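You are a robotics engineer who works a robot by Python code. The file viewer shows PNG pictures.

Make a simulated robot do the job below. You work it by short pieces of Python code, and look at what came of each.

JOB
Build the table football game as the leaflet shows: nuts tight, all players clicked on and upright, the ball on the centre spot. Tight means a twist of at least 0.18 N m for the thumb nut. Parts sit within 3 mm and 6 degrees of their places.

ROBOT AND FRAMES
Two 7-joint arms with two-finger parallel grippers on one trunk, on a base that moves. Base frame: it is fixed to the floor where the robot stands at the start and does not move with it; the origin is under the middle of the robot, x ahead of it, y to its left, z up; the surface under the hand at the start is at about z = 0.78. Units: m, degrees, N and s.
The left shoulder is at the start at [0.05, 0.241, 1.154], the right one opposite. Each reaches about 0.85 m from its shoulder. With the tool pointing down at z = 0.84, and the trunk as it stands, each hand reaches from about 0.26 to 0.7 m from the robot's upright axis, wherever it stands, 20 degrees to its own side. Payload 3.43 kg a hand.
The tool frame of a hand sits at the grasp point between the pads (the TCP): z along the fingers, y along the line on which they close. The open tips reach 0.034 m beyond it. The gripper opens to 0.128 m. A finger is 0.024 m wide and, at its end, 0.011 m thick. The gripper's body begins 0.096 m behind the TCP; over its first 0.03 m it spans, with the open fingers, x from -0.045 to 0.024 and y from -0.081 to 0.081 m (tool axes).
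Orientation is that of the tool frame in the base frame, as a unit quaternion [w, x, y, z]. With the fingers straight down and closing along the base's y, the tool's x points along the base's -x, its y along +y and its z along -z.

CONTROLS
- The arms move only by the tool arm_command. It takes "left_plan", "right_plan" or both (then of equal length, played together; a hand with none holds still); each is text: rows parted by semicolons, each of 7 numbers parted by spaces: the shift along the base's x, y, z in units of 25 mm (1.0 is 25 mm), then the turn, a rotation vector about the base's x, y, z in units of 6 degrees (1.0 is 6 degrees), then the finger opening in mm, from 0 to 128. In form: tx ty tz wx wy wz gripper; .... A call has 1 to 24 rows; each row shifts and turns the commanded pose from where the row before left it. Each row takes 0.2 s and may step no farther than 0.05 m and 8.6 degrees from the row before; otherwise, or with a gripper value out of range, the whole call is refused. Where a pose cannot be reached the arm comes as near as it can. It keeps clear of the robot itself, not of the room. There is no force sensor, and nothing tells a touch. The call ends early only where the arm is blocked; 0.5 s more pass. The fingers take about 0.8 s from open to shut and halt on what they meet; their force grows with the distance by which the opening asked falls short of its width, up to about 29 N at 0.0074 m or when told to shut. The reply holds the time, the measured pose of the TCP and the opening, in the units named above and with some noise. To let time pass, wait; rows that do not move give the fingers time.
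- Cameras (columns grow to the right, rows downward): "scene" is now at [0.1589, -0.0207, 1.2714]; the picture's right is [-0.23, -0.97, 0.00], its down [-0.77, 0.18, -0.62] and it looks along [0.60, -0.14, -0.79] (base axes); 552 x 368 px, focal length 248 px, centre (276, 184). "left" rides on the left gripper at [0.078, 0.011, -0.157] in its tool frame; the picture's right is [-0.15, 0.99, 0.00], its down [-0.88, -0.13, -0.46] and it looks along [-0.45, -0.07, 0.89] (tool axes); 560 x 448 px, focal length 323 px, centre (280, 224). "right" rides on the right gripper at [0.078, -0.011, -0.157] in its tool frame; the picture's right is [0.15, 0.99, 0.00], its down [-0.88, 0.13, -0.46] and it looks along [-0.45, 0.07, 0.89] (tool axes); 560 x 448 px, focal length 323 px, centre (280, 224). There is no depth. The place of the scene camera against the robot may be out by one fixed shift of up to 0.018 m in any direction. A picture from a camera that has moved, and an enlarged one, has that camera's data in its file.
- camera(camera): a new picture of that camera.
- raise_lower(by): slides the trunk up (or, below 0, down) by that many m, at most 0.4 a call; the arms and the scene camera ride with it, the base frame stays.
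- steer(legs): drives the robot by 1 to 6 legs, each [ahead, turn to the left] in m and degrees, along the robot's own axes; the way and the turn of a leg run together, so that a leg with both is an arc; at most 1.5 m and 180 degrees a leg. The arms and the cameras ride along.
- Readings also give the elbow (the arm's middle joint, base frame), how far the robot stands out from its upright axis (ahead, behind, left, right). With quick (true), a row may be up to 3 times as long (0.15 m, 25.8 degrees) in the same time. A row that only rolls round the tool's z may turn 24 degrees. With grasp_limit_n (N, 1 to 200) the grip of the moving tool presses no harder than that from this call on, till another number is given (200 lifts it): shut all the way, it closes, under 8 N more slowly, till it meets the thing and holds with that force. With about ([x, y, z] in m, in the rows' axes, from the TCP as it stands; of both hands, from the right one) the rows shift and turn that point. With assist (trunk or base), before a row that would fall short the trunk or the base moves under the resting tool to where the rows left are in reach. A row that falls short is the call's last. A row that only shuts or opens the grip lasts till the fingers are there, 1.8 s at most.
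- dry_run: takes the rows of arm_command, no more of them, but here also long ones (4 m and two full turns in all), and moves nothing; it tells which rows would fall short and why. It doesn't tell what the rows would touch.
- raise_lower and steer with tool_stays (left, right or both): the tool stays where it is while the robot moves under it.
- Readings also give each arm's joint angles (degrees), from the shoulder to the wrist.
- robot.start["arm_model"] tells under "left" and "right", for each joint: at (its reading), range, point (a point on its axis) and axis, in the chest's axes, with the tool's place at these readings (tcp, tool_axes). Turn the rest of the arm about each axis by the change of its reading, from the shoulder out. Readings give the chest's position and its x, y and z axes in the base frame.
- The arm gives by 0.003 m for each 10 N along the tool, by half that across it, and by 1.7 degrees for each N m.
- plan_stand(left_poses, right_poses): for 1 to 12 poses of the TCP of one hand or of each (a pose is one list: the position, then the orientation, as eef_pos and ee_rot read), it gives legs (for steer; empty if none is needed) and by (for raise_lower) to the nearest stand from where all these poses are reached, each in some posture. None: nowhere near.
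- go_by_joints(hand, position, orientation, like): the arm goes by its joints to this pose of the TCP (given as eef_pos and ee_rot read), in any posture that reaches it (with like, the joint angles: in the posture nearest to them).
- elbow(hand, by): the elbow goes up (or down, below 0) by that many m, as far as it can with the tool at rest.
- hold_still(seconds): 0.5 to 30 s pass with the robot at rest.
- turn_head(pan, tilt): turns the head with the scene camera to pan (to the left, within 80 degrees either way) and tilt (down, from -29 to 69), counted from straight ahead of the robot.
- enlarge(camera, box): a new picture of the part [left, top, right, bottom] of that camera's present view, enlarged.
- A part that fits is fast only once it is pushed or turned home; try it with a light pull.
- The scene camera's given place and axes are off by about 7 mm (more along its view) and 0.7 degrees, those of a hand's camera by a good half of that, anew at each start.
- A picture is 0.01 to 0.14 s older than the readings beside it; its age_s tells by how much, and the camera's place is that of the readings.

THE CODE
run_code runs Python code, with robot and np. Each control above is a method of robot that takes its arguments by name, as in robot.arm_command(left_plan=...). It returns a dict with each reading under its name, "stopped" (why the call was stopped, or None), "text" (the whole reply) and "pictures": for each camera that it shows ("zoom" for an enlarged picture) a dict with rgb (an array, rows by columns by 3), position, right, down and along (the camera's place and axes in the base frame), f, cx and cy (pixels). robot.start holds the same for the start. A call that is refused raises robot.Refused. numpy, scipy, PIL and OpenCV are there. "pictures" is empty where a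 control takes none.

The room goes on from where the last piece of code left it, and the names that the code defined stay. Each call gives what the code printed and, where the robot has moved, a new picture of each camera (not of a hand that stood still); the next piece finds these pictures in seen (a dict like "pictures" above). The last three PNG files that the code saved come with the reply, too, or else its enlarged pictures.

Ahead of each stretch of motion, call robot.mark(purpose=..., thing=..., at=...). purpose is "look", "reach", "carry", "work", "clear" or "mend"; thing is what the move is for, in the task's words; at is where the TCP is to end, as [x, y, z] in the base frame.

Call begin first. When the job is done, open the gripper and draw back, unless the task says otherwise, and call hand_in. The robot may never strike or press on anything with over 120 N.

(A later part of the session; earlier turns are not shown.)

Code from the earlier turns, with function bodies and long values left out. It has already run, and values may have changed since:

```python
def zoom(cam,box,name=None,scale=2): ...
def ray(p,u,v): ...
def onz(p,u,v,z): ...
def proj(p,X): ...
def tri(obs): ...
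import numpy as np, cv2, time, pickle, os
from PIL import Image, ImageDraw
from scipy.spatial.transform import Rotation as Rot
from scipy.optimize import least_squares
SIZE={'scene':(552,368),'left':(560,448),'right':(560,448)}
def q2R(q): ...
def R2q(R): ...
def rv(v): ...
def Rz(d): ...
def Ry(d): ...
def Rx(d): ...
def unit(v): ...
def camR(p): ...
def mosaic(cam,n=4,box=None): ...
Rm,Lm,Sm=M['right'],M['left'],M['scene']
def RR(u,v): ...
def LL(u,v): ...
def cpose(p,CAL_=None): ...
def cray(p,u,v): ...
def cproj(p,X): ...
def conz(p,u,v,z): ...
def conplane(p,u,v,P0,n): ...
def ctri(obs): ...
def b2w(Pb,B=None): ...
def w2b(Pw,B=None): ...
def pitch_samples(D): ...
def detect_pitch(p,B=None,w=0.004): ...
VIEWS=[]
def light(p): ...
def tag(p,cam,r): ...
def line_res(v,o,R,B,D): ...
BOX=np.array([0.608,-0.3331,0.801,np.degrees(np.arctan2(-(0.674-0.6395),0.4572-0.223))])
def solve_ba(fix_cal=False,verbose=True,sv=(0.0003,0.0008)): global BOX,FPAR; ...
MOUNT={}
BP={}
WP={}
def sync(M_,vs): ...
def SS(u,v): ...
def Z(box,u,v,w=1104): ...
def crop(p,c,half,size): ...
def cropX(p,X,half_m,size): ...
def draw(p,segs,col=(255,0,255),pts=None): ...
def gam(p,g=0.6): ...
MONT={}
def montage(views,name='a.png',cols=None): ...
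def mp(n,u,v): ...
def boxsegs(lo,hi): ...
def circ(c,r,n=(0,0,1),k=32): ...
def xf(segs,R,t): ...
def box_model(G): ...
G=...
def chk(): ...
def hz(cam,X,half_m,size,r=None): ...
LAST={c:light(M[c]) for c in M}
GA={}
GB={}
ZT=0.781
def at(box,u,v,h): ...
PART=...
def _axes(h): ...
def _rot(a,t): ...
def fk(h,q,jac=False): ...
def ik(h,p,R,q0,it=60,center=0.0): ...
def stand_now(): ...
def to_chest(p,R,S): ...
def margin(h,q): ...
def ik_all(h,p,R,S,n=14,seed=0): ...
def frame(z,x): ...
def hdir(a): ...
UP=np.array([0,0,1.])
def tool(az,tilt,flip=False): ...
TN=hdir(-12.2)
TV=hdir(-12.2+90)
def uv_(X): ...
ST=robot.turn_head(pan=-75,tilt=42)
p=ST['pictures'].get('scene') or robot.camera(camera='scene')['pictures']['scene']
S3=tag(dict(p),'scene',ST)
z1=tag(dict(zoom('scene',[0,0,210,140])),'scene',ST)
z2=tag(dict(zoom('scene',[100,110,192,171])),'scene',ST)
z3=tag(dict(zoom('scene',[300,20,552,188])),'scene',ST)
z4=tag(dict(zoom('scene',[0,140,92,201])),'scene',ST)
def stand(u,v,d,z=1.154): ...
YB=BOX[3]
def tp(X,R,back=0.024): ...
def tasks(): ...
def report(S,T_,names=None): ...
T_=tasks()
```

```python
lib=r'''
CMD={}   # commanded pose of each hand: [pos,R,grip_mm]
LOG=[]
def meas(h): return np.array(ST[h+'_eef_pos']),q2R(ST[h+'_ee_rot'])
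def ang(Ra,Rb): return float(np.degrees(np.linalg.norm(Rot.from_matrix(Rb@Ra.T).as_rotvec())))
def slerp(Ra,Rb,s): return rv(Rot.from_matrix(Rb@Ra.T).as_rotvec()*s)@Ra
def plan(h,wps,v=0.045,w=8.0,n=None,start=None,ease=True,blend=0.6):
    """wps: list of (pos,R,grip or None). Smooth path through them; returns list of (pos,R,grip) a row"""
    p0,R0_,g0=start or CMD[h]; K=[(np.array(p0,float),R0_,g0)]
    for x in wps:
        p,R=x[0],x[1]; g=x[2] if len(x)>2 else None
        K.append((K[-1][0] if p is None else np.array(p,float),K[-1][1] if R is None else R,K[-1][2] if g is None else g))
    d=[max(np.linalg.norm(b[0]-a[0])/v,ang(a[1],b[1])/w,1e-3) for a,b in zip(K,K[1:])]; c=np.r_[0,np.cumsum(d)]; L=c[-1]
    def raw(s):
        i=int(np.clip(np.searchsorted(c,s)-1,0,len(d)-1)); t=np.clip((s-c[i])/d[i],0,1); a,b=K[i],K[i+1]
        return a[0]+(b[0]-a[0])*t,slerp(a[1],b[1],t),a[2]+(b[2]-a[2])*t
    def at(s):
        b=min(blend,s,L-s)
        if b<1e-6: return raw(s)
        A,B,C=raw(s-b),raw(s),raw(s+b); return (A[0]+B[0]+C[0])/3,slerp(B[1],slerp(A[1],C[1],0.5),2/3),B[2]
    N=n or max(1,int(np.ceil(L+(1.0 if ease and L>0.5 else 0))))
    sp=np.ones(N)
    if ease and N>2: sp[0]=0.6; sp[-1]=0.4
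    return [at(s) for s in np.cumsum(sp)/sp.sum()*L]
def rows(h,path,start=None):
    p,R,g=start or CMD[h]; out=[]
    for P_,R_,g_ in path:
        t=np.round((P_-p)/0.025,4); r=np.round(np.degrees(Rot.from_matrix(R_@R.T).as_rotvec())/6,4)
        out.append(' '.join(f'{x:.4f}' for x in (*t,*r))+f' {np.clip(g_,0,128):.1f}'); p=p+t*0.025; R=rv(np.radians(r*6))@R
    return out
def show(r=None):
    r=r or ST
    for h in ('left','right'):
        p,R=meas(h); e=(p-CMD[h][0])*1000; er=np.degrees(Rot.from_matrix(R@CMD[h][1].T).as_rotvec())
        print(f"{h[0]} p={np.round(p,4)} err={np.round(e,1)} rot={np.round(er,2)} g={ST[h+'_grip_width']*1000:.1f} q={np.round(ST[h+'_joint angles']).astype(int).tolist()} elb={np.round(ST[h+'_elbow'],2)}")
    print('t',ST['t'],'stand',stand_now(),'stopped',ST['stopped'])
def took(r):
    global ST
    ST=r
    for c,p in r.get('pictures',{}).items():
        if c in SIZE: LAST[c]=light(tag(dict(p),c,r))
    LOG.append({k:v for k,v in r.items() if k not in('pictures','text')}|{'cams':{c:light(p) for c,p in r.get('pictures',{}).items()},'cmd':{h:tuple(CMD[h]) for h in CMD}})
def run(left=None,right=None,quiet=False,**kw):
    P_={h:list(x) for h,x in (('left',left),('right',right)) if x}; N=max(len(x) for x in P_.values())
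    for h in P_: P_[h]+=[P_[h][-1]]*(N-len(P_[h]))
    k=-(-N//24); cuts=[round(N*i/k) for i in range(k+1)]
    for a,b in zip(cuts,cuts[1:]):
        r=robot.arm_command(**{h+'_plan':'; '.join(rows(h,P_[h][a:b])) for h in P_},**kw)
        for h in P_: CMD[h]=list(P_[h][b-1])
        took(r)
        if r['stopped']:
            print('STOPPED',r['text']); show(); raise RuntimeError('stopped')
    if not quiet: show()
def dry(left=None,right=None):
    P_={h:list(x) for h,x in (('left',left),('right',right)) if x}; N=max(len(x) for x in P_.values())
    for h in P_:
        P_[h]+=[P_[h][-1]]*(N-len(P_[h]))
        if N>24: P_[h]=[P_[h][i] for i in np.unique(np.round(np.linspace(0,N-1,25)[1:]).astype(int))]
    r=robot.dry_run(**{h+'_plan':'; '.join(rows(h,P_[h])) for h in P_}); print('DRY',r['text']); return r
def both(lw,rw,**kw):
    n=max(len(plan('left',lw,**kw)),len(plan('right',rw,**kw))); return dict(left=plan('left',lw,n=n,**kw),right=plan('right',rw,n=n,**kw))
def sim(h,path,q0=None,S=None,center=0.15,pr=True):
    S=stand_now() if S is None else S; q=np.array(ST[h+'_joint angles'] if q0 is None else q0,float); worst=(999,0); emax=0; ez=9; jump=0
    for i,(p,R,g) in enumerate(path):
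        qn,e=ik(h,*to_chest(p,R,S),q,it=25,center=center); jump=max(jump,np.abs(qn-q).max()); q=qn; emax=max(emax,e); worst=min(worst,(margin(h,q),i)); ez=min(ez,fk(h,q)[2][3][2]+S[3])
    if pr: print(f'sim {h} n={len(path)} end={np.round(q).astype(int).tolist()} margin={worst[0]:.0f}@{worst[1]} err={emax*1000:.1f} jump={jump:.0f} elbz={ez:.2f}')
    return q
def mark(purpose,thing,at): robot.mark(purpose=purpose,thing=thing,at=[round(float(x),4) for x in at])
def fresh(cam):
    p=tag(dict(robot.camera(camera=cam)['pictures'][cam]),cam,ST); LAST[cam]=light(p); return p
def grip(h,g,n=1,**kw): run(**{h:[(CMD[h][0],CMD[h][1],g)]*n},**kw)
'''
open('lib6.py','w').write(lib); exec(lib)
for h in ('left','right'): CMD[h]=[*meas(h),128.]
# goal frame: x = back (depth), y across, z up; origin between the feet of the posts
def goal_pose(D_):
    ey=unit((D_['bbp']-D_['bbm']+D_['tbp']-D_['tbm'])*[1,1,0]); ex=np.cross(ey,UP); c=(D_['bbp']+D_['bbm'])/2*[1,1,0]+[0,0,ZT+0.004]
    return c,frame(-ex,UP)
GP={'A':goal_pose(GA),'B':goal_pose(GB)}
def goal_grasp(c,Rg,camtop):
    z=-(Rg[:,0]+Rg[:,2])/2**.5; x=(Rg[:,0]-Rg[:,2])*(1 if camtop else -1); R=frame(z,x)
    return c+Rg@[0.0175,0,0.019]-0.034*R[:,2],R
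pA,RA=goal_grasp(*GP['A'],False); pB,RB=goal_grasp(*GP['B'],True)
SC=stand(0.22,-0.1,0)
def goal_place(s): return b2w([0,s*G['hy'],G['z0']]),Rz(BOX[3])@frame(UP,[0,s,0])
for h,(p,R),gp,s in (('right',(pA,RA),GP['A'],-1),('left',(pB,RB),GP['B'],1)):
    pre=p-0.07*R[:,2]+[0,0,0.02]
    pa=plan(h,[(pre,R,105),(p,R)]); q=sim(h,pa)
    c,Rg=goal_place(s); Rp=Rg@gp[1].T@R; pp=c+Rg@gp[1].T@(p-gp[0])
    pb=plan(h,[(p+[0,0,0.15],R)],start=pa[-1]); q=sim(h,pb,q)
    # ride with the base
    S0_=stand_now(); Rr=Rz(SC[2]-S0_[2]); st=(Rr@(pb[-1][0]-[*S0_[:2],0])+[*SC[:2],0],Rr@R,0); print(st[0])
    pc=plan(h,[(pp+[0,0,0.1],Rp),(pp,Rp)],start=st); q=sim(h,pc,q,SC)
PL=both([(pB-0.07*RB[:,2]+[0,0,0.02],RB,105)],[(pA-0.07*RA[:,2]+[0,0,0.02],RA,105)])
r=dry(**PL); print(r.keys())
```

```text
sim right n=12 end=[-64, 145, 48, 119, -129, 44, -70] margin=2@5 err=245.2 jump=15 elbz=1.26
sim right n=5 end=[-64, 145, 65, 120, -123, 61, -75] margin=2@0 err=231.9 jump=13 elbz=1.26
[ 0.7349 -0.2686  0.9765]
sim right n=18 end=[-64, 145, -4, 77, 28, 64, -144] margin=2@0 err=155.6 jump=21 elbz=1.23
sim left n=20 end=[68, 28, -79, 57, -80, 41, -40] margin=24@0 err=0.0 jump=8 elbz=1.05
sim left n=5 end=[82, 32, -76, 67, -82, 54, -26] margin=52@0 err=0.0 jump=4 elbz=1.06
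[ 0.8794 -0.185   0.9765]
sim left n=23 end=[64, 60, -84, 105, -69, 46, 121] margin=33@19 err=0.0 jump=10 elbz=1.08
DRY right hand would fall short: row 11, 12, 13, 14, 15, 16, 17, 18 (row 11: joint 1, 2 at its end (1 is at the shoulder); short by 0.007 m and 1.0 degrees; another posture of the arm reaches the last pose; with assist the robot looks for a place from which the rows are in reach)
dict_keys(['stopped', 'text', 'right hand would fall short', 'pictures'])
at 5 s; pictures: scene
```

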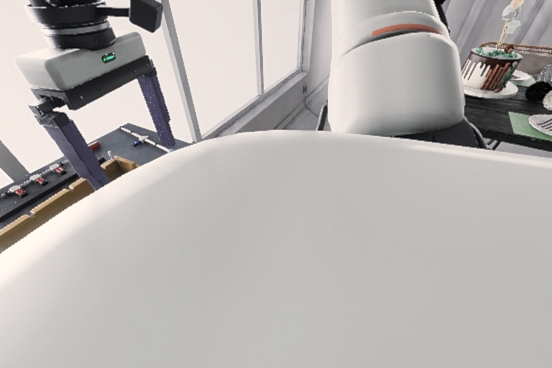

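```python
took(robot.turn_head(pan=-3,tilt=50))
preB=pB-0.06*RB[:,2]+[0,0,0.02]
mark('reach','goal',pB)
run(left=plan('left',[(preB,RB,105)]))
q0=np.array(ST['right_joint angles'])
preA=pA-0.06*RA[:,2]+[0,0,0.02]
sol=ik_all('right',preA,RA,stand_now(),n=30)
for q in sol: print(np.round(q),round(margin('right',q)),fk('right',q)[2][3]+[0,0,1.154])
```

```text
l p=[0.6543 0.1408 0.8875] err=[ 0.3  1.4 -1.5] rot=[-0.17  0.09 -0.22] g=105.0 q=[97, 35, -123, 72, -38, 28, -50] elb=[0.31 0.4  1.17]
r p=[ 0.3767 -0.3405  1.0592] err=[0. 0. 0.] rot=[0. 0. 0.] g=128.0 q=[-16, 126, 24, 113, -57, 82, -147] elb=[ 0.12 -0.49  1.33]
t 10.8 stand [ 0.0001 -0.0001  0.      1.1536] stopped None
[  93.    3. -111.   99. -132.   88.  -62.] 26 [ 0.3604 -0.2386  1.1647]
[  93.    3. -111.   99. -132.   88.  -62.] 26 [ 0.3604 -0.2384  1.1654]
[  94.    3. -112.   99. -131.   87.  -61.] 26 [ 0.3603 -0.2374  1.1678]
[ 101.   -0. -118.   99. -126.   81.  -56.] 23 [ 0.3562 -0.2211  1.2022]
[  87.    5. -104.   99.   42.  -93.  113.] 22 [ 0.3596 -0.2497  1.1301]
[ 102.   -1. -120.   99. -125.   80.  -56.] 22 [ 0.355  -0.2179  1.208 ]
[  27.  -12.  -46.   99.  -28. -102.   50.] 11 [ 0.2004 -0.1616  0.8941]
[  36.   -5.  -55.   99.  -15. -106.   61.] 9 [ 0.2418 -0.1991  0.9134]
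[  25.  -15.  -43.   99.  -31. -100.   47.] 8 [ 0.1884 -0.1498  0.8914]
[  25.  -15.  -43.   99.  -31. -100.   47.] 8 [ 0.1881 -0.1495  0.8913]
[  24.  -15.  -43.   99.  148.  100. -134.] 8 [ 0.1848 -0.1461  0.8908]
[  24.  -16.  -42.   99.  147.   99. -135.] 7 [ 0.183  -0.1442  0.8906]
at 11 s; pictures: scene, left
```

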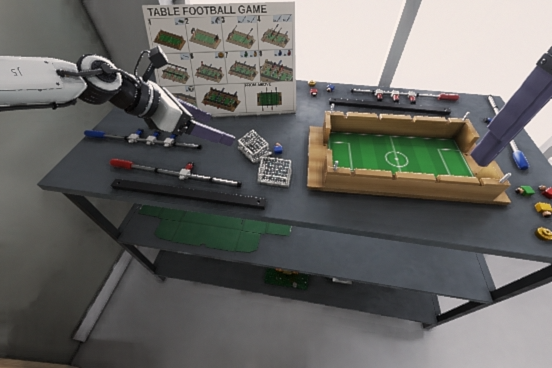

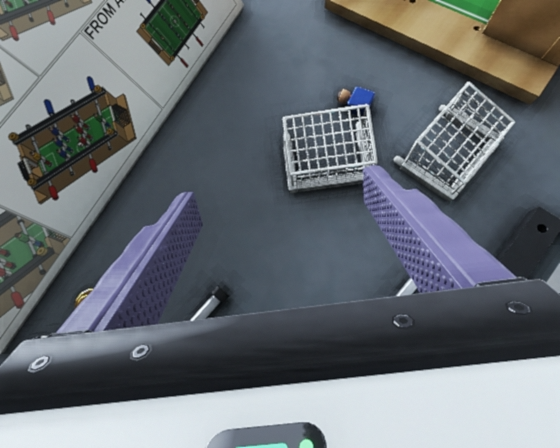

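```python
GM=dict(w=0.035,d0=0.038,d1=0.026,h=0.0468,H=0.051,peg=0.011)
def goal_segs(c,Rg):
    S=[];w=GM['w']
    S.append(np.array([[0.004,-w,0.001],[GM['d0'],-w,0.001],[GM['d0'],w,0.001],[0.004,w,0.001]]))
    S.append(np.array([[0.004,-w,GM['h']+0.001],[GM['d1'],-w,GM['h']+0.001],[GM['d1'],w,GM['h']+0.001],[0.004,w,GM['h']+0.001]]))
    for s in (1,-1):
        S.append(np.array([[GM['d0'],s*w,0.001],[GM['d1'],s*w,GM['h']+0.001]])); S+=boxsegs([-0.004,s*w-0.004,0],[0.004,s*w+0.004,GM['H']]); S.append(np.array([[0,s*w,0],[0,s*w,-GM['peg']]]))
    S+=boxsegs([-0.004,-w,GM['H']-0.008],[0.004,w,GM['H']])
    return xf(S,Rg,c)
S=goal_segs(*GP['A'])+goal_segs(*GP['B'])+box_model(G)
vs=[hz('left',GP['B'][0]+GP['B'][1]@[0.015,0,0.022],0.06,560),hz('left',GP['A'][0]+GP['A'][1]@[0.015,0,0.022],0.06,560),hz('left',b2w([-0.01,0.19,0]),0.07,560),hz('scene',GP['B'][0]+[-0.03,0.04,0.03],0.09,560)]
montage([draw(v,S) for v in vs],'a.png',2)
zoom('scene',[140,0,302,108],'b.png')
print({k:v for k,v in LAST['left'].items() if k in('position','Tleft')})
```

```text
{'position': array([0.3614, 0.0404, 1.2797]), 'Tleft': (array([0.4393, 0.029 , 1.1235]), array([[-1.   , -0.002,  0.   ],
       [-0.002,  1.   , -0.004],
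       [ 0.   , -0.004, -1.   ]]), 0.1281)}
at 11 s; pictures: a.png, b.png
```

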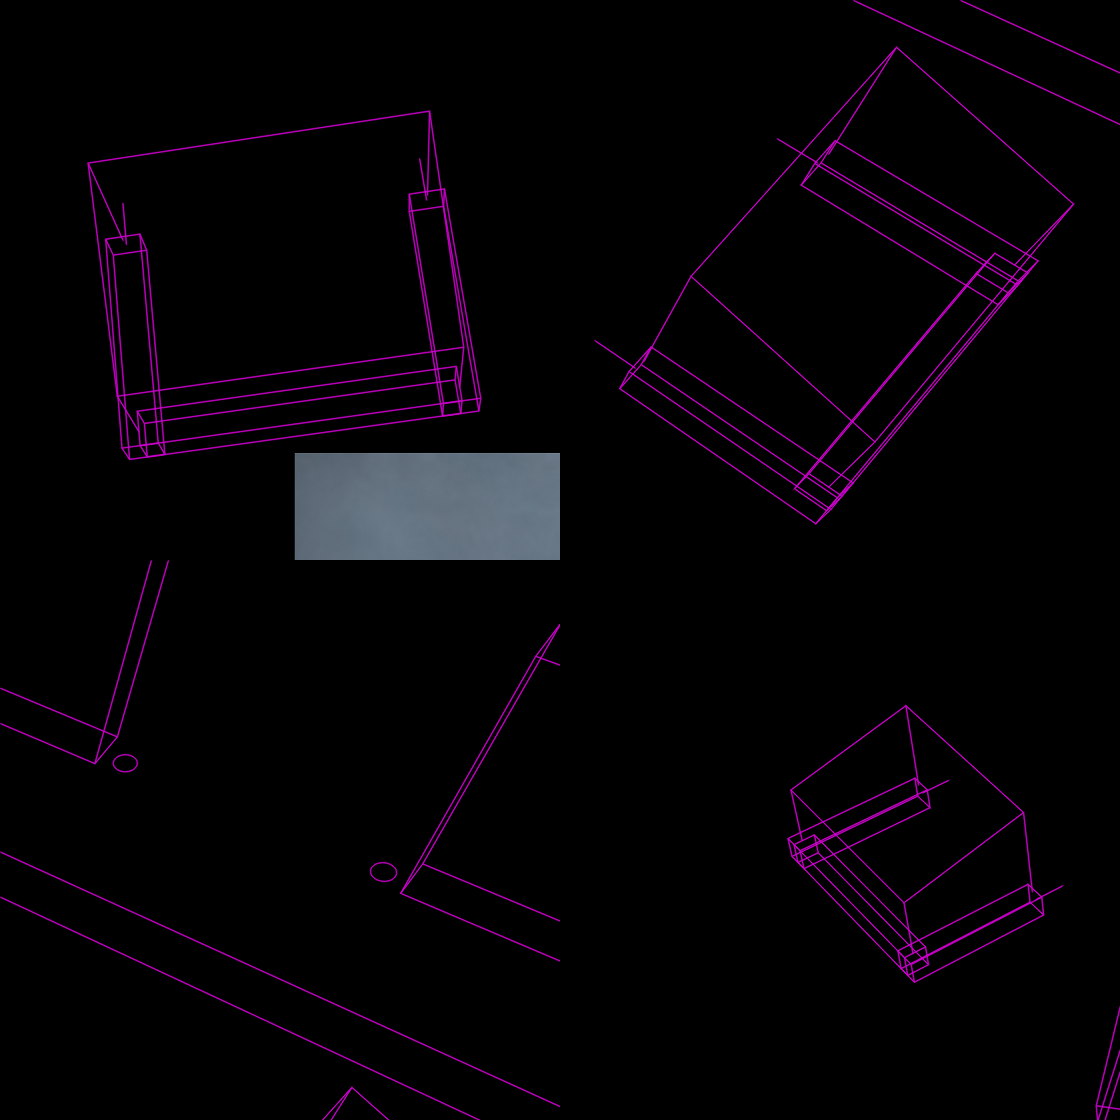

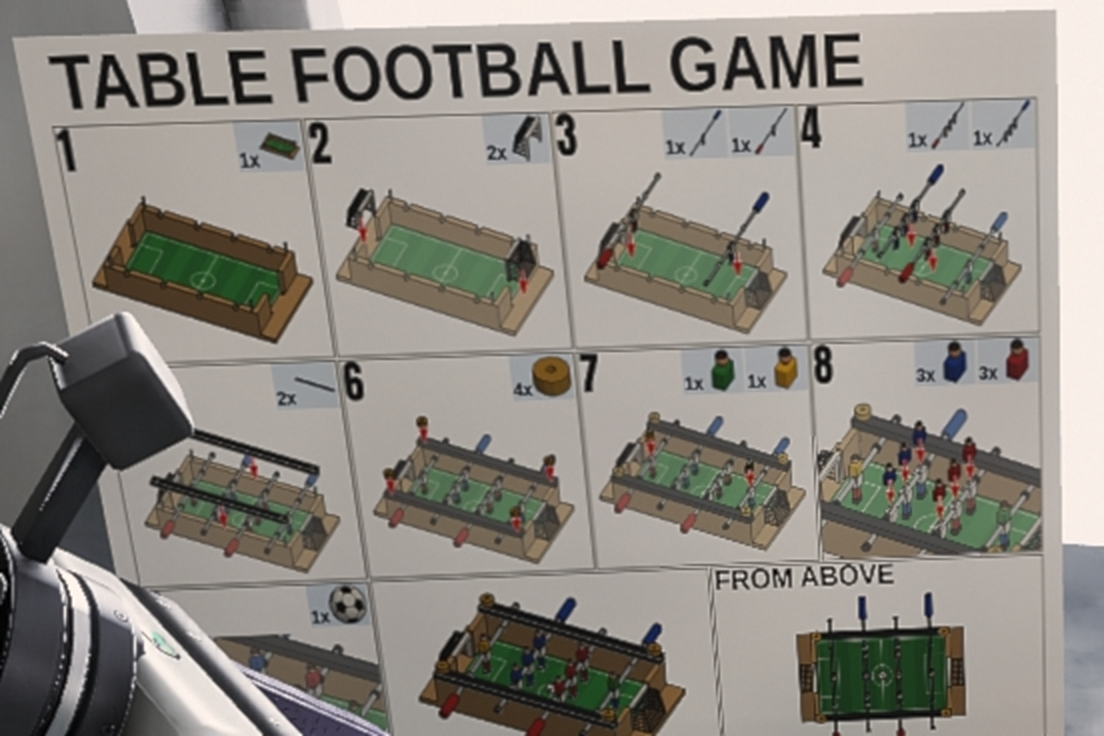

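```python
lib=r'''
def took(r):
    global ST
    ST=r; LAST.clear()
    LOG.append({k:v for k,v in r.items() if k not in('pictures','text')}|{'cmd':{h:tuple(CMD[h]) for h in CMD}})
def cur(cam):
    if cam not in LAST: fresh(cam)
    return LAST[cam]
def hz(cam,X,half_m,size):
    """fresh enlarged view round a world point"""
    p=cur(cam); o,R=cpose(p); d=((np.asarray(X)-o)@R)[2]; W,H=SIZE[cam]; s=p['f']/(247.6 if cam=='scene' else 322.6)
    u,v=cproj(p,X)/s; sz=(size,size) if np.isscalar(size) else size
    hw=half_m/d*p['f']/s; hh=hw*sz[1]/sz[0]; k=max(hw/(W/2),hh/(H/2),1/6.)*1.03; k=min(k,1)
    bw,bh=k*W,k*H
    x0=int(np.clip(round(u-bw/2),0,W-np.ceil(bw))); y0=int(np.clip(round(v-bh/2),0,H-np.ceil(bh)))
    z=robot.enlarge(camera=cam,box=[x0,y0,int(x0+np.ceil(bw)),int(y0+np.ceil(bh))])['pictures']['zoom']
    q=tag(dict(z),cam,ST)
    if 'dv' in p: q['dv']=p['dv']
    return cropX(q,X,half_m,size)
'''
open('lib7.py','w').write(lib); exec(lib); LAST.clear()
vs=[hz('left',GP['B'][0]+GP['B'][1]@[0.015,0,0.022],0.06,560),hz('left',GP['A'][0]+GP['A'][1]@[0.015,0,0.022],0.06,560),hz('left',b2w([-0.01,0.19,0]),0.07,560),hz('scene',GP['B'][0]+[-0.03,0.04,0.03],0.09,560)]
montage([draw(v,S) for v in vs],'a.png',2)
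p=cur('left'); pos,R,g=p['Tleft']; print(R.T@(p['position']-pos),'\n',R.T@camR(p))
```

```text
[ 0.0756  0.0125 -0.1559] 
 [[-0.1452 -0.8795 -0.4532]
 [ 0.9894 -0.1291 -0.0664]
 [-0.0001 -0.458   0.8889]]
at 11 s; pictures: a.png
```

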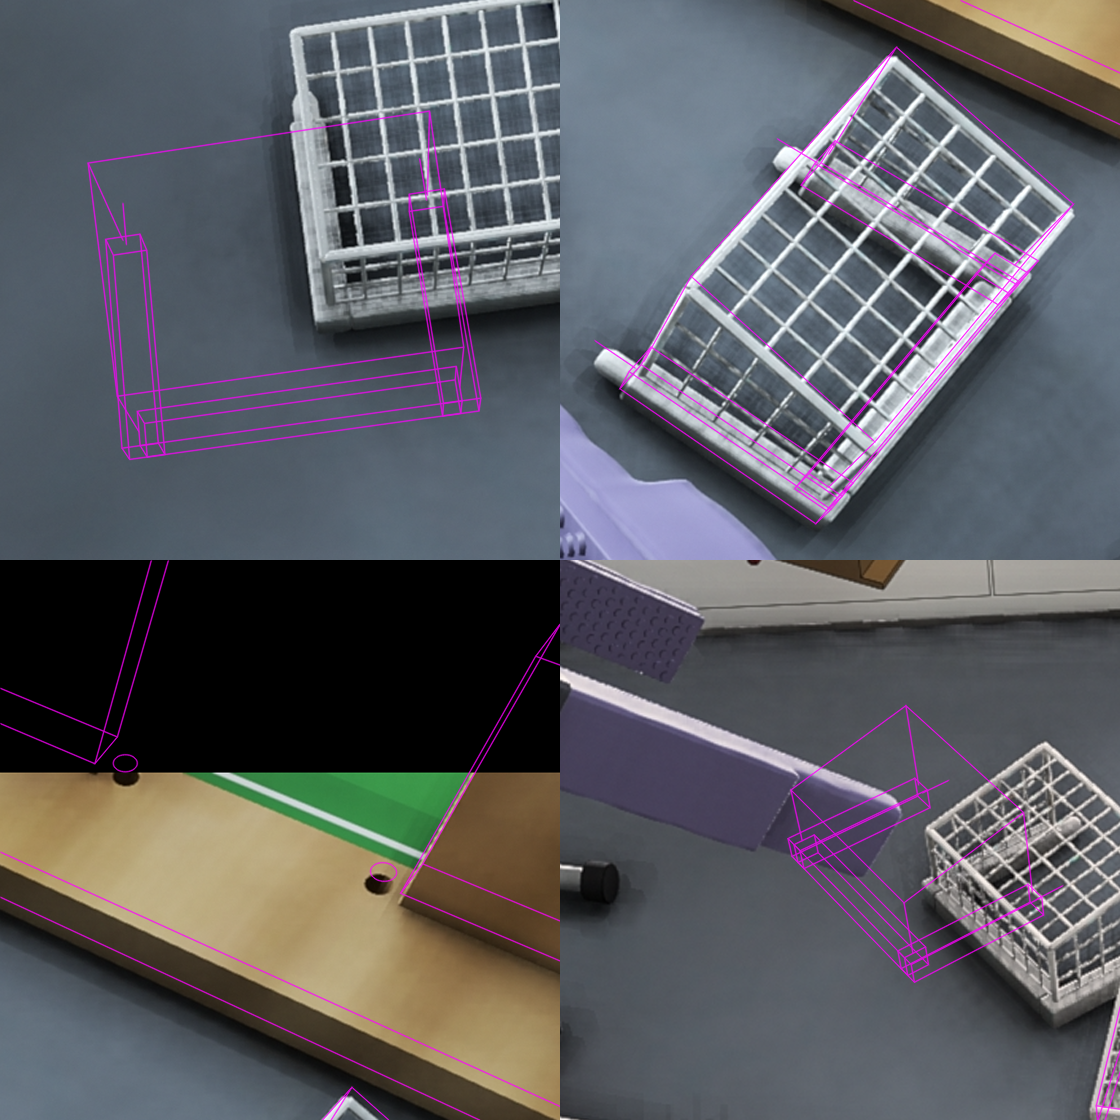

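```python
def tool_from_cam(h,p=None):
    p=p or cur(h); Rm_,tm=MOUNT[h]; R=camR(p)@Rm_.T; return np.array(p['position'])-R@tm,R
def tool_from_q(h,r=None):
    r=r or ST; p,R,_=fk(h,r[h+'_joint angles']); Rc=np.array(r['chest axes']).T; return Rc@p+r['chest position'],Rc@R
def cmpp(h):
    for n,(p,R) in (('read',meas(h)),('cam',tool_from_cam(h)),('fk',tool_from_q(h))):
        print(h,n,np.round((p-CMD[h][0])*1000,2),np.round(np.degrees(Rot.from_matrix(R@CMD[h][1].T).as_rotvec()),2))
cmpp('left');cmpp('right')
print(ST['chest position'],ST['chest axes'],ST['robot x, y, heading'])
gB2=conz(cur('left'),330,150,0.80)
vs=[hz('left',gB2,0.065,560),hz('scene',gB2,0.065,560),hz('left',GP['A'][0]+GP['A'][1]@[0.015,0,0.022],0.06,560),hz('scene',GP['A'][0]+GP['A'][1]@[0.015,0,0.022],0.06,560)]
montage(vs,'a.png',2)
```

```text
left read [ 0.31  1.43 -1.47] [-0.17  0.09 -0.22]
left cam [-2.36  2.21 -3.47] [-0.08  0.14 -0.17]
left fk [-1.02  0.66 -0.74] [-0.    0.17 -0.25]
right read [0. 0. 0.] [0. 0. 0.]
right cam [0.88 0.19 0.09] [-0.    0.   -0.02]
right fk [ 0.66  0.34 -0.17] [-0.04  0.06 -0.02]
[0.0001, -0.0001, 1.1536] [[1.0, 0.0, 0.0], [0.0, 1.0, 0.0], [0.0, 0.0, 1.0]] [0.001, 0.0004, 0.1]
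at 11 s; pictures: a.png
```

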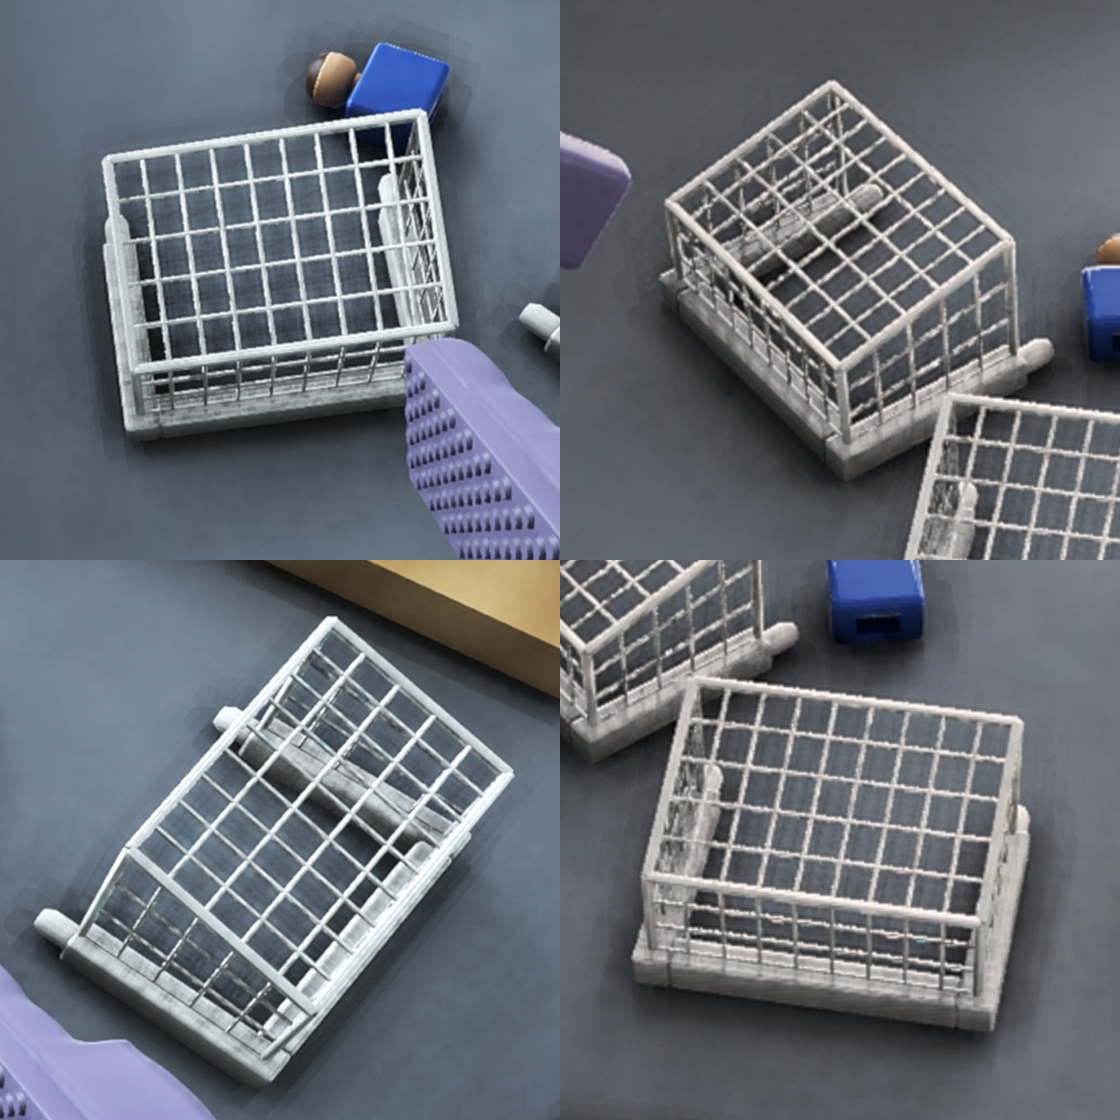

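```python
MA=MONT['a']
for k in range(2):
    took(robot.hold_still(seconds=0.5)); cmpp('left'); print(ST['t'],ST['chest position'],ST['left_joint angles'])
```

```text
left read [ 0.41  1.33 -1.37] [-0.17  0.09 -0.22]
left cam [-2.31  2.12 -3.36] [-0.07  0.12 -0.18]
left fk [-1.02  0.66 -0.74] [-0.    0.17 -0.25]
11.3 [0.0001, -0.0001, 1.1536] [97.2, 34.9, -122.6, 71.9, -37.8, 27.5, -49.8]
left read [ 0.41  1.23 -1.17] [-0.13  0.07 -0.31]
left cam [-2.3   2.02 -3.26] [-0.07  0.11 -0.2 ]
left fk [-1.02  0.66 -0.74] [-0.    0.17 -0.25]
11.8 [0.0001, -0.0001, 1.1536] [97.2, 34.9, -122.6, 71.9, -37.8, 27.5, -49.8]
at 12 s; pictures: scene
```

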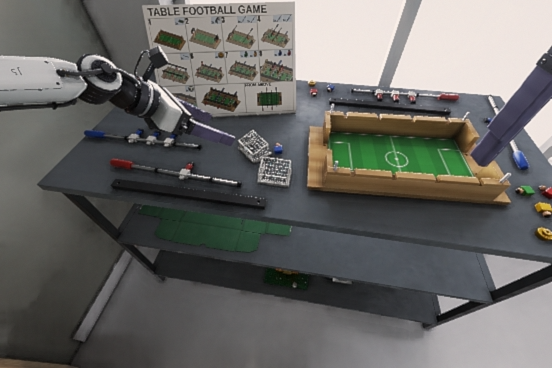

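```python
lib=r'''
def fit_rigid(obs,c,R,free='xyw',pr=True):
    """obs: [(model point,(view,u,v))]; free: letters of xyz (shift) and uvw (turn about world x,y,z)"""
    idx=['xyzuvw'.index(k) for k in free]
    def pose(x):
        d=np.zeros(6); d[idx]=x; return c+d[:3],rv(d[3:])@R
    def fun(x):
        c_,R_=pose(x); res=[]
        for m,(p,u,v) in obs:
            X=c_+R_@np.asarray(m,float); o,d=cray(p,u,v); res.append(np.cross(X-o,d)*1000*p.get('w',1))
        return np.concatenate(res)
    s=least_squares(fun,np.zeros(len(idx)),x_scale=0.001); c_,R_=pose(s.x)
    if pr: print('fit',dict(zip(free,np.round([x*1000 if k in 'xyz' else np.degrees(x) for k,x in zip(free,s.x)],2).tolist())),'res',np.round(np.linalg.norm(s.fun.reshape(-1,3),axis=1),2))
    return c_,R_
'''
open('lib8.py','w').write(lib); exec(lib)
def gpts(sgn):
    w=GM['w']; return [[GM['d0'],sgn*w,0.001],[GM['d0'],-sgn*w,0.001],[GM['d1'],sgn*w,GM['h']+0.001],[GM['d1'],-sgn*w,GM['h']+0.001]]
print(GP['B'][1])
pk=dict(BL=[(107,161),(423,113),(139,370),(453,328)],BS=[(832,85),(1011,241),(669,204),(838,367)],AL=[(129,850),(333,621),(313,1010),(510,774)],AS=[(692,681),(1018,721),(646,878),(979,924)])
for k,L_ in pk.items():
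    print(k); fit_rigid([(m,mp(MA,*x)) for m,x in zip(gpts(1),L_)],*GP[k[0]],'xyw'); fit_rigid([(m,mp(MA,*x)) for m,x in zip(gpts(1),L_)],*GP[k[0]],'xyzw')
for g_ in 'AB':
    for a,b in zip(pk[g_+'L'],pk[g_+'S']): print(g_,ctri([mp(MA,*a),mp(MA,*b)]))
```

```text
[[ 0.      0.8128 -0.5825]
 [ 0.      0.5825  0.8128]
 [ 1.     -0.     -0.    ]]
BL
fit {'x': -23.34, 'y': -45.31, 'w': -0.34} res [0.31 0.36 1.07 0.78]
fit {'x': -22.6, 'y': -47.14, 'z': -3.2, 'w': -0.37} res [0.46 0.22 0.57 0.41]
BS
fit {'x': -23.2, 'y': -46.77, 'w': -0.54} res [0.37 0.51 0.14 0.63]
fit {'x': -22.72, 'y': -46.73, 'z': -0.42, 'w': -0.53} res [0.34 0.54 0.17 0.61]
AL
fit {'x': -0.4, 'y': 2.78, 'w': 0.29} res [0.29 0.68 0.78 0.17]
fit {'x': -0.86, 'y': 0.4, 'z': -3.0, 'w': 0.25} res [0.4  0.19 0.32 0.28]
AS
fit {'x': -1.55, 'y': 1.1, 'w': 0.4} res [0.27 0.33 0.07 0.26]
fit {'x': -1.46, 'y': 1.1, 'z': -0.1, 'w': 0.4} res [0.26 0.34 0.06 0.25]
A (array([0.6034, 0.0185, 0.8212]), [0.1, 0.49])
A (array([ 0.5873, -0.0499,  0.8212]), [0.33, 1.15])
A (array([0.5582, 0.0287, 0.8096]), [0.01, 0.04])
A (array([ 0.5419, -0.0391,  0.8096]), [0.13, 0.39])
B (array([0.709 , 0.0448, 0.8213]), [0.15, 0.9])
B (array([0.6518, 0.0041, 0.8213]), [0.23, 1.13])
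B (array([0.6809, 0.0828, 0.8111]), [0.09, 0.57])
B (array([0.625 , 0.0433, 0.8102]), [0.2, 1.06])
at 12 s; pictures: none, as the robot has not moved
```

```python
GP['B']=(GP['B'][0]+[-0.0231,-0.0463,0],Rz(-0.45)@GP['B'][1]); GP['A']=(GP['A'][0]+[-0.0007,0.001,0],Rz(0.3)@GP['A'][1])
pA,RA=goal_grasp(*GP['A'],False); pB,RB=goal_grasp(*GP['B'],True)
preA=pA-0.06*RA[:,2]+[0,0,0.02]
q0=np.array(ST['right_joint angles'])
for via,Rv in (([0.47,-0.13,1.0],tool(-5,30)),([0.45,-0.2,1.02],tool(-5,20))):
    sol=ik_all('right',np.array(via),Rv,stand_now(),n=20)
    q1=[q for q in sol if q[5]>0][0]; print(np.round(q1),margin('right',q1))
    for s in np.linspace(0,1,7):
        p,R,Pj=fk('right',q0+(q1-q0)*s); print('  ',np.round(p+[0,0,1.154],2),np.round(R[:,2],2),np.round(Pj[3]+[0,0,1.154],2))
    sim('right',plan('right',[(preA,RA),(pA,RA)],start=(np.array(via),Rv,128)),q1)
```

```text
[ 120.   35. -112.  122. -102.   74.  -86.] 21.80481760699884
   [ 0.38 -0.34  1.06] [-0.  0. -1.] [ 0.12 -0.49  1.33]
   [ 0.37 -0.4   1.04] [ 0.12  0.12 -0.99] [ 0.06 -0.53  1.26]
   [ 0.38 -0.38  0.99] [ 0.19  0.28 -0.94] [ 0.06 -0.55  1.18]
   [ 0.41 -0.3   0.97] [ 0.2   0.39 -0.9 ] [ 0.11 -0.54  1.12]
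   [ 0.44 -0.2   0.97] [ 0.2   0.38 -0.9 ] [ 0.19 -0.51  1.12]
   [ 0.45 -0.14  0.98] [ 0.29  0.22 -0.93] [ 0.26 -0.47  1.18]
   [ 0.47 -0.13  1.  ] [ 0.5  -0.04 -0.87] [ 0.28 -0.4   1.28]
sim right n=7 end=[89, 1, -119, 88, -136, 77, -62] margin=23@0 err=0.1 jump=8 elbz=1.14
[ 122.   49. -109.  121.  -89.   79. -105.] 22.94425797692358
   [ 0.38 -0.34  1.06] [-0.  0. -1.] [ 0.12 -0.49  1.33]
   [ 0.36 -0.4   1.05] [ 0.11  0.11 -0.99] [ 0.05 -0.53  1.28]
   [ 0.37 -0.39  1.01] [ 0.17  0.26 -0.95] [ 0.04 -0.55  1.2 ]
   [ 0.39 -0.34  0.99] [ 0.18  0.37 -0.91] [ 0.08 -0.55  1.15]
   [ 0.41 -0.26  0.99] [ 0.16  0.38 -0.91] [ 0.15 -0.54  1.14]
   [ 0.43 -0.2   1.  ] [ 0.2   0.24 -0.95] [ 0.21 -0.5   1.18]
   [ 0.45 -0.2   1.02] [ 0.34 -0.03 -0.94] [ 0.24 -0.46  1.26]
sim right n=9 end=[89, 1, -119, 88, -136, 77, -62] margin=22@0 err=0.1 jump=9 elbz=1.14
at 12 s; pictures: none, as the robot has not moved
```

```python
lib=r'''
POSELOG=[]
def logpose(h):
    p=cur(h); pos,R,g=p['T'+h]; d=R.T@(p['position']-pos); Rm_,tm=MOUNT[h]
    POSELOG.append((h,dict(p),np.array(ST[h+'_joint angles']),tuple(CMD[h]),stand_now()))
    print(h,'cam-in-tool dev (tool axes)',np.round((d-tm)*1000,1),'(world)',np.round(R@(d-tm)*1000,1),np.round(np.degrees(Rot.from_matrix(camR(p)@Rm_.T@R.T).as_rotvec()),2))
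def gobj(h,p,R,like=None):
    kw=dict(like=[float(x) for x in like]) if like is not None else {}
    r=robot.go_by_joints(hand=h,position=[float(x) for x in p],orientation=R2q(R),**kw); CMD[h]=[np.array(p,float),R,CMD[h][2]]; took(r); show()
    if r['stopped']: print(r['text']); raise RuntimeError('stopped')
'''
open('lib9.py','w').write(lib); exec(lib)
logpose('left')
mark('reach','goal',pA)
gobj('right',[0.47,-0.13,1.0],tool(-5,30),[115,35,-110,122,-104,75,-88])
logpose('right'); cmpp('right')
Rv2=mosaic('right',3); tag(Rv2,'right',ST); Rv2['lines']=detect_pitch(Rv2); print(len(Rv2['lines']))
dry(right=plan('right',[(preA,RA,100),(pA,RA)]))
```

```text
left cam-in-tool dev (tool axes) [-2.8  1.9  0. ] (world) [-2.7  0.5 -2. ] [0.06 0.04 0.11]
l p=[0.6528 0.1408 0.888 ] err=[-1.2  1.4 -1. ] rot=[-0.17  0.09 -0.22] g=105.0 q=[97, 35, -122, 72, -38, 28, -50] elb=[0.31 0.4  1.17]
r p=[ 0.4706 -0.1307  0.9991] err=[ 0.6 -0.7 -0.9] rot=[0.03 0.06 0.02] g=128.0 q=[115, 36, -106, 122, -104, 78, -87] elb=[ 0.29 -0.41  1.26]
t 16.8 stand [-0.0003  0.0008  0.      1.1527] stopped None
right cam-in-tool dev (tool axes) [-2.2  0.4 -1. ] (world) [1.4 0.2 2. ] [ 0.09  0.03 -0.11]
right read [ 0.6 -0.7 -0.9] [0.03 0.06 0.02]
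right cam [ 1.98 -0.59  1.  ] [ 0.12  0.09 -0.09]
right fk [-0.13  1.41 -0.46] [ 0.2   0.06 -0.01]
192
DRY every row is in reach
at 17 s; pictures: scene, right, 130_zoom.png, 131_zoom.png, 132_zoom.png
```

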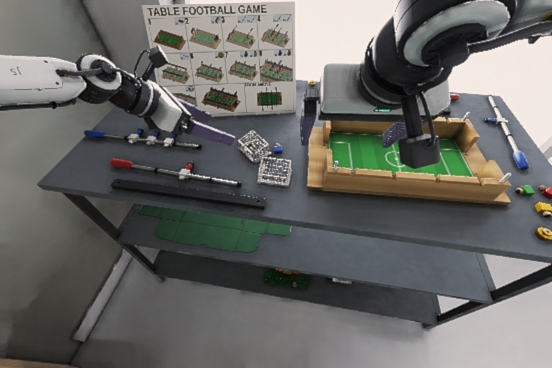

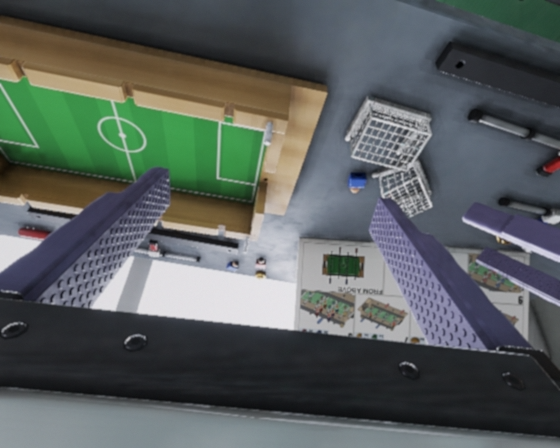

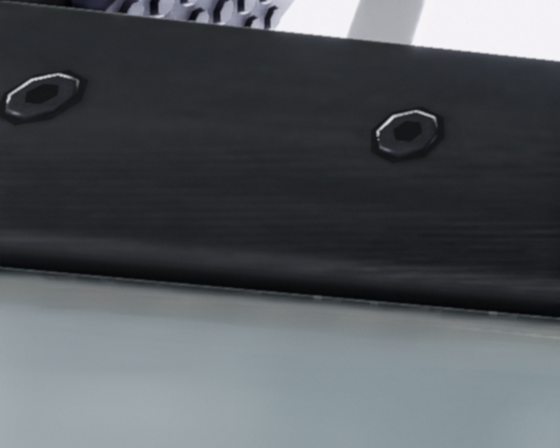

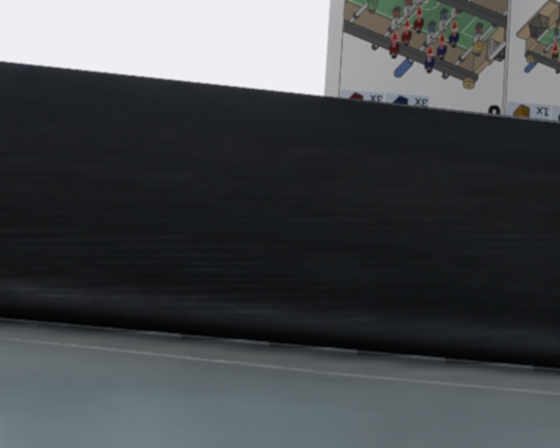

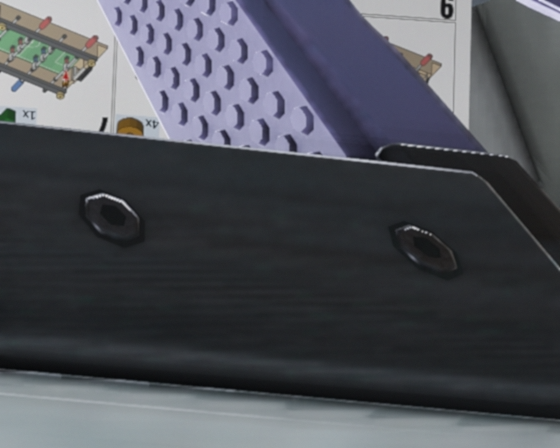

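```python
def blank(): Image.new('RGB',(8,8)).save('z.png')
Rv2=tag(mosaic('right',4,[0,0,559,300]),'right',ST); Rv2['lines']=detect_pitch(Rv2); Rv2['ep']=0; print(len(Rv2['lines']))
Sv2=tag(mosaic('scene',4,[140,95,551,200]),'scene',ST); Sv2['lines']=detect_pitch(Sv2); Sv2['ep']=0; print(len(Sv2['lines']))
Lv2=tag(mosaic('left',4,[285,0,559,200]),'left',ST); Lv2['ep']=0
cA=GP['A'][0]+GP['A'][1]@[0.02,0,0.022]
S=goal_segs(*GP['A'])+goal_segs(*GP['B'])+box_model(G)
montage([cropX(v,cA,0.055,500) for v in (Rv2,Lv2,Lm,Sv2)]+[draw(cropX(v,b2w([0,0.186,0]),0.055,500),S) for v in (Rv2,Lv2)],'a.png',3)
```

```text
192
163
at 17 s; pictures: a.png
```

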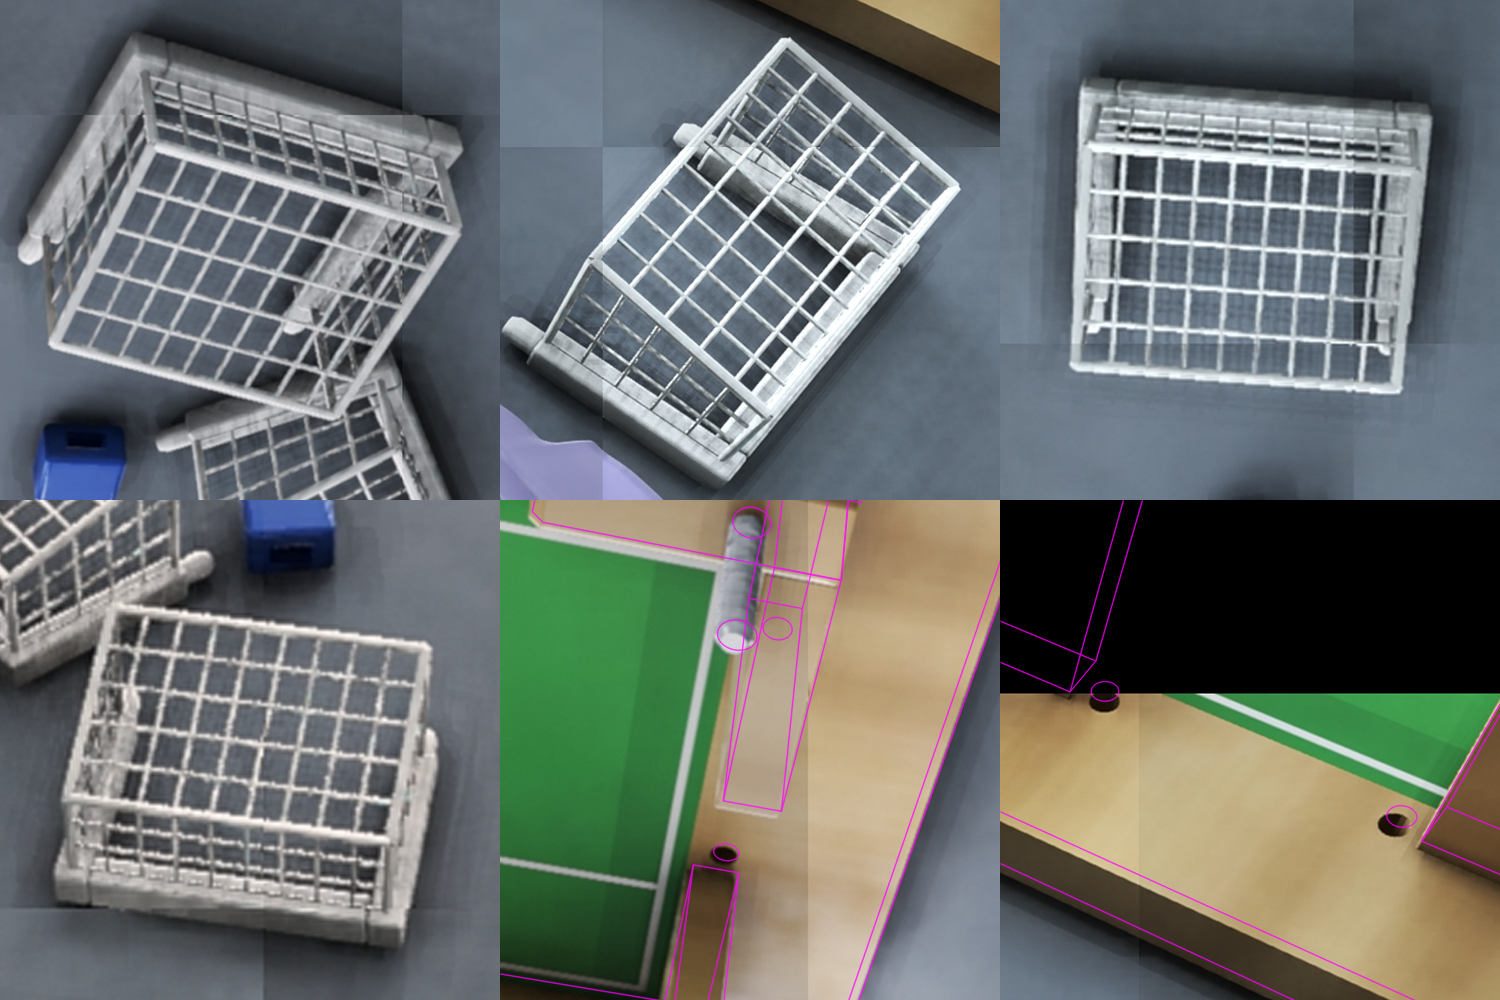

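```python
import copy
names=['Abbp','Abbm','Atbp','Atbm']
picks={'R':[(336,416),(55,343),(456,231),(157,148)],'L2':[(596,260),(786,42),(768,414),(955,187)],'L1':[(1397,389),(1075,366),(1414,169),(1092,147)],'S':[(121,607),(426,646),(69,798),(391,841)]}
def back(src,pk):
    p,u,v=pk; return ((u-p['cx'])/p['f']*src['f']+src['cx'],(v-p['cy'])/p['f']*src['f']+src['cy'])
vR,vL,vS=light(Rv2),light(Lv2),light(Sv2)
for key,v in (('R',vR),('L2',vL),('L1',VIEWS[0]),('S',vS)):
    v['wp']=[(n,*back(v,mp('a',*x))) for n,x in zip(names,picks[key])]
for n,k in zip(names,('bbp','bbm','tbp','tbm')): WP[n]=GA[k].copy()
vR['bp']=[('hLf',*back(vR,mp('a',724,855)))]; vL['bp']=[('hLf',*back(vL,mp('a',1104,701))),('hLn',*back(vL,mp('a',1395,825)))]
VIEWS[0]['bp'].append(('hLn',770,933.5)); BP['hLn']=np.array([-0.035,0.186,0])
VIEWS+= [vR,vL,vS]
NOM={'left':(MOUNT['left'][0],np.array([0.078,0.011,-0.1567])),'right':(MOUNT['right'][0],np.array([0.078,-0.011,-0.1567]))}
V0=copy.deepcopy(VIEWS)
def trial(mode):
    global VIEWS
    VIEWS=copy.deepcopy(V0)
    for v in VIEWS:
        if v['cam']!='scene' and mode=='read':
            pos,R,g=v['T'+v['cam']]; Rm_,tm=MOUNT[v['cam']]; v['position']=pos+R@tm; v['R0']=R@Rm_
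    info=solve_ba(sv=(0.0008,0.0012))
    for k,v in enumerate(VIEWS): print(v['cam'],np.round(v['dv']*1000,2),info.get(k))
    print('chi',sum(np.sum((v['dv']/([0.0008]*3+[0.0012]*3))**2) for v in VIEWS), BP, WP['Abbp'],WP['Abbm'])
    return info
for mode in ('read','cam'):
    print('---',mode); info=trial(mode)
print({k:v for k,v in info.items() if isinstance(k,tuple) and isinstance(k[0],int)})
```

```text
--- read
left [-0.67  1.92 -0.67  6.56  7.    5.09] +- [0.4 0.4 1.3 1.5 1.5 1.3]
right [ 3.88 -1.41  2.74  1.13 -4.58  5.9 ] +- [0.3 0.4 1.3 1.3 1.3 1.2]
scene [ -3.76   1.31   4.94 -11.22  -8.44  -1.52] +- [4.3 4.5 5.1 1.2 1.3 1.4]
shift [ -6.11   1.54 -13.69] +- [4.  4.4 5.7]
F [0.0119 0.0008 0.034 ] pitch {'a': 0.17324, 'b': 0.09205, 'c': 0.11933, 'd': 0.05028, 'r': 0.02702}
BOX [ 0.6071 -0.3327  0.7958 -8.6162] +- [0.0008 0.0007 0.0012 0.079 ]
left [ 0.15  0.33 -0.08  0.66  0.65  0.14] (130, 0.083)
right [ 0.27 -0.25 -0.49 -0.62  0.12  0.57] (238, 0.08)
scene [-0.27  0.21 -0.08  0.12  0.2   0.21] (216, 0.099)
right [-0.55  0.31  0.63  0.95 -0.3  -0.72] (192, 0.091)
left [ 0.14 -0.4   0.02  0.15  0.13  0.09] None
scene [ 0.25 -0.2   0.03 -0.02  0.03 -0.09] (163, 0.107)
chi 4.973286500280223 {'spot': array([-0.0002,  0.0001, -0.0002]), 'penLf': array([0.0498, 0.119 , 0.0002]), 'gLf': array([ 0.051 ,  0.1728, -0.0013]), 'penRf': array([ 0.0498, -0.1186,  0.0004]), 'cRf': array([ 0.0912, -0.1725,  0.0014]), 'hLf': array([ 0.0351,  0.1861, -0.0002]), 'hLn': array([-0.0351,  0.1864,  0.0001])} [0.6039 0.0162 0.822 ] [ 0.5881 -0.0518  0.8218]
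--- cam
left [-0.14  2.42 -2.32  8.37  4.58  3.97] +- [0.4 0.4 1.4 1.5 1.5 1.3]
right [ 3.84 -1.34  1.25  1.17 -4.13  4.9 ] +- [0.3 0.4 1.4 1.3 1.3 1.1]
scene [ -3.97   1.11   4.78 -11.63  -8.2   -1.3 ] +- [4.3 4.5 5.1 1.2 1.3 1.4]
shift [ -5.99   1.85 -12.13] +- [4.  4.4 5.7]
F [0.012  0.0014 0.034 ] pitch {'a': 0.17331, 'b': 0.09203, 'c': 0.11938, 'd': 0.05028, 'r': 0.02702}
BOX [ 0.6071 -0.3324  0.7973 -8.6234] +- [0.0008 0.0007 0.0012 0.0783]
left [ 0.4  -0.04 -0.27  0.11 -0.02 -0.01] (130, 0.081)
right [ 0.04 -0.25 -0.2  -0.33  0.49 -0.09] (238, 0.081)
scene [-0.28  0.21 -0.09  0.18  0.19  0.21] (216, 0.099)
right [-0.62  0.45 -0.35  0.03 -0.18  0.06] (192, 0.091)
left [ 0.17 -0.16  1.02 -0.61 -0.1   0.26] None
scene [ 0.26 -0.2   0.04 -0.07  0.06 -0.1 ] (163, 0.106)
chi 4.414238693897389 {'spot': array([-0.0002,  0.0001, -0.0002]), 'penLf': array([0.0498, 0.119 , 0.0002]), 'gLf': array([ 0.051 ,  0.1728, -0.0013]), 'penRf': array([ 0.0498, -0.1186,  0.0004]), 'cRf': array([ 0.0912, -0.1725,  0.0014]), 'hLf': array([ 0.0352,  0.1862, -0.0005]), 'hLn': array([-0.035 ,  0.1864, -0.0004])} [0.6038 0.0165 0.8238] [ 0.5882 -0.0514  0.8233]
{(0, 'hLf'): array([0.07, 0.19]), (0, 'hLn'): array([ 0.12, -0.37]), (0, 'Abbp'): array([-0.4 , -0.27]), (0, 'Abbm'): array([ 0.11, -0.23]), (0, 'Atbp'): array([0.06, 0.41]), (0, 'Atbm'): array([-0.38,  0.06]), (1, 'hLf'): array([0.16, 0.16]), (2, 'hLf'): array([0.08, 0.62]), (3, 'hLf'): array([-0.1 ,  0.07]), (3, 'Abbp'): array([-0.06,  0.04]), (3, 'Abbm'): array([-0.04,  0.12]), (3, 'Atbp'): array([-0.11, -0.06]), (3, 'Atbm'): array([-0.1 , -0.03]), (4, 'hLf'): array([0.  , 0.02]), (4, 'hLn'): array([-0.06, -0.1 ]), (4, 'Abbp'): array([-0.03, -0.07]), (4, 'Abbm'): array([-0.03, -0.08]), (4, 'Atbp'): array([0.06, 0.1 ]), (4, 'Atbm'):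 array([0.02, 0.08]), (5, 'Abbp'): array([-1.63,  0.13]), (5, 'Abbm'): array([-0.15,  0.5 ]), (5, 'Atbp'): array([-0.01, -0.09]), (5, 'Atbm'): array([-0.63, -0.34])}
at 17 s; pictures: none, as the robot has not moved
```

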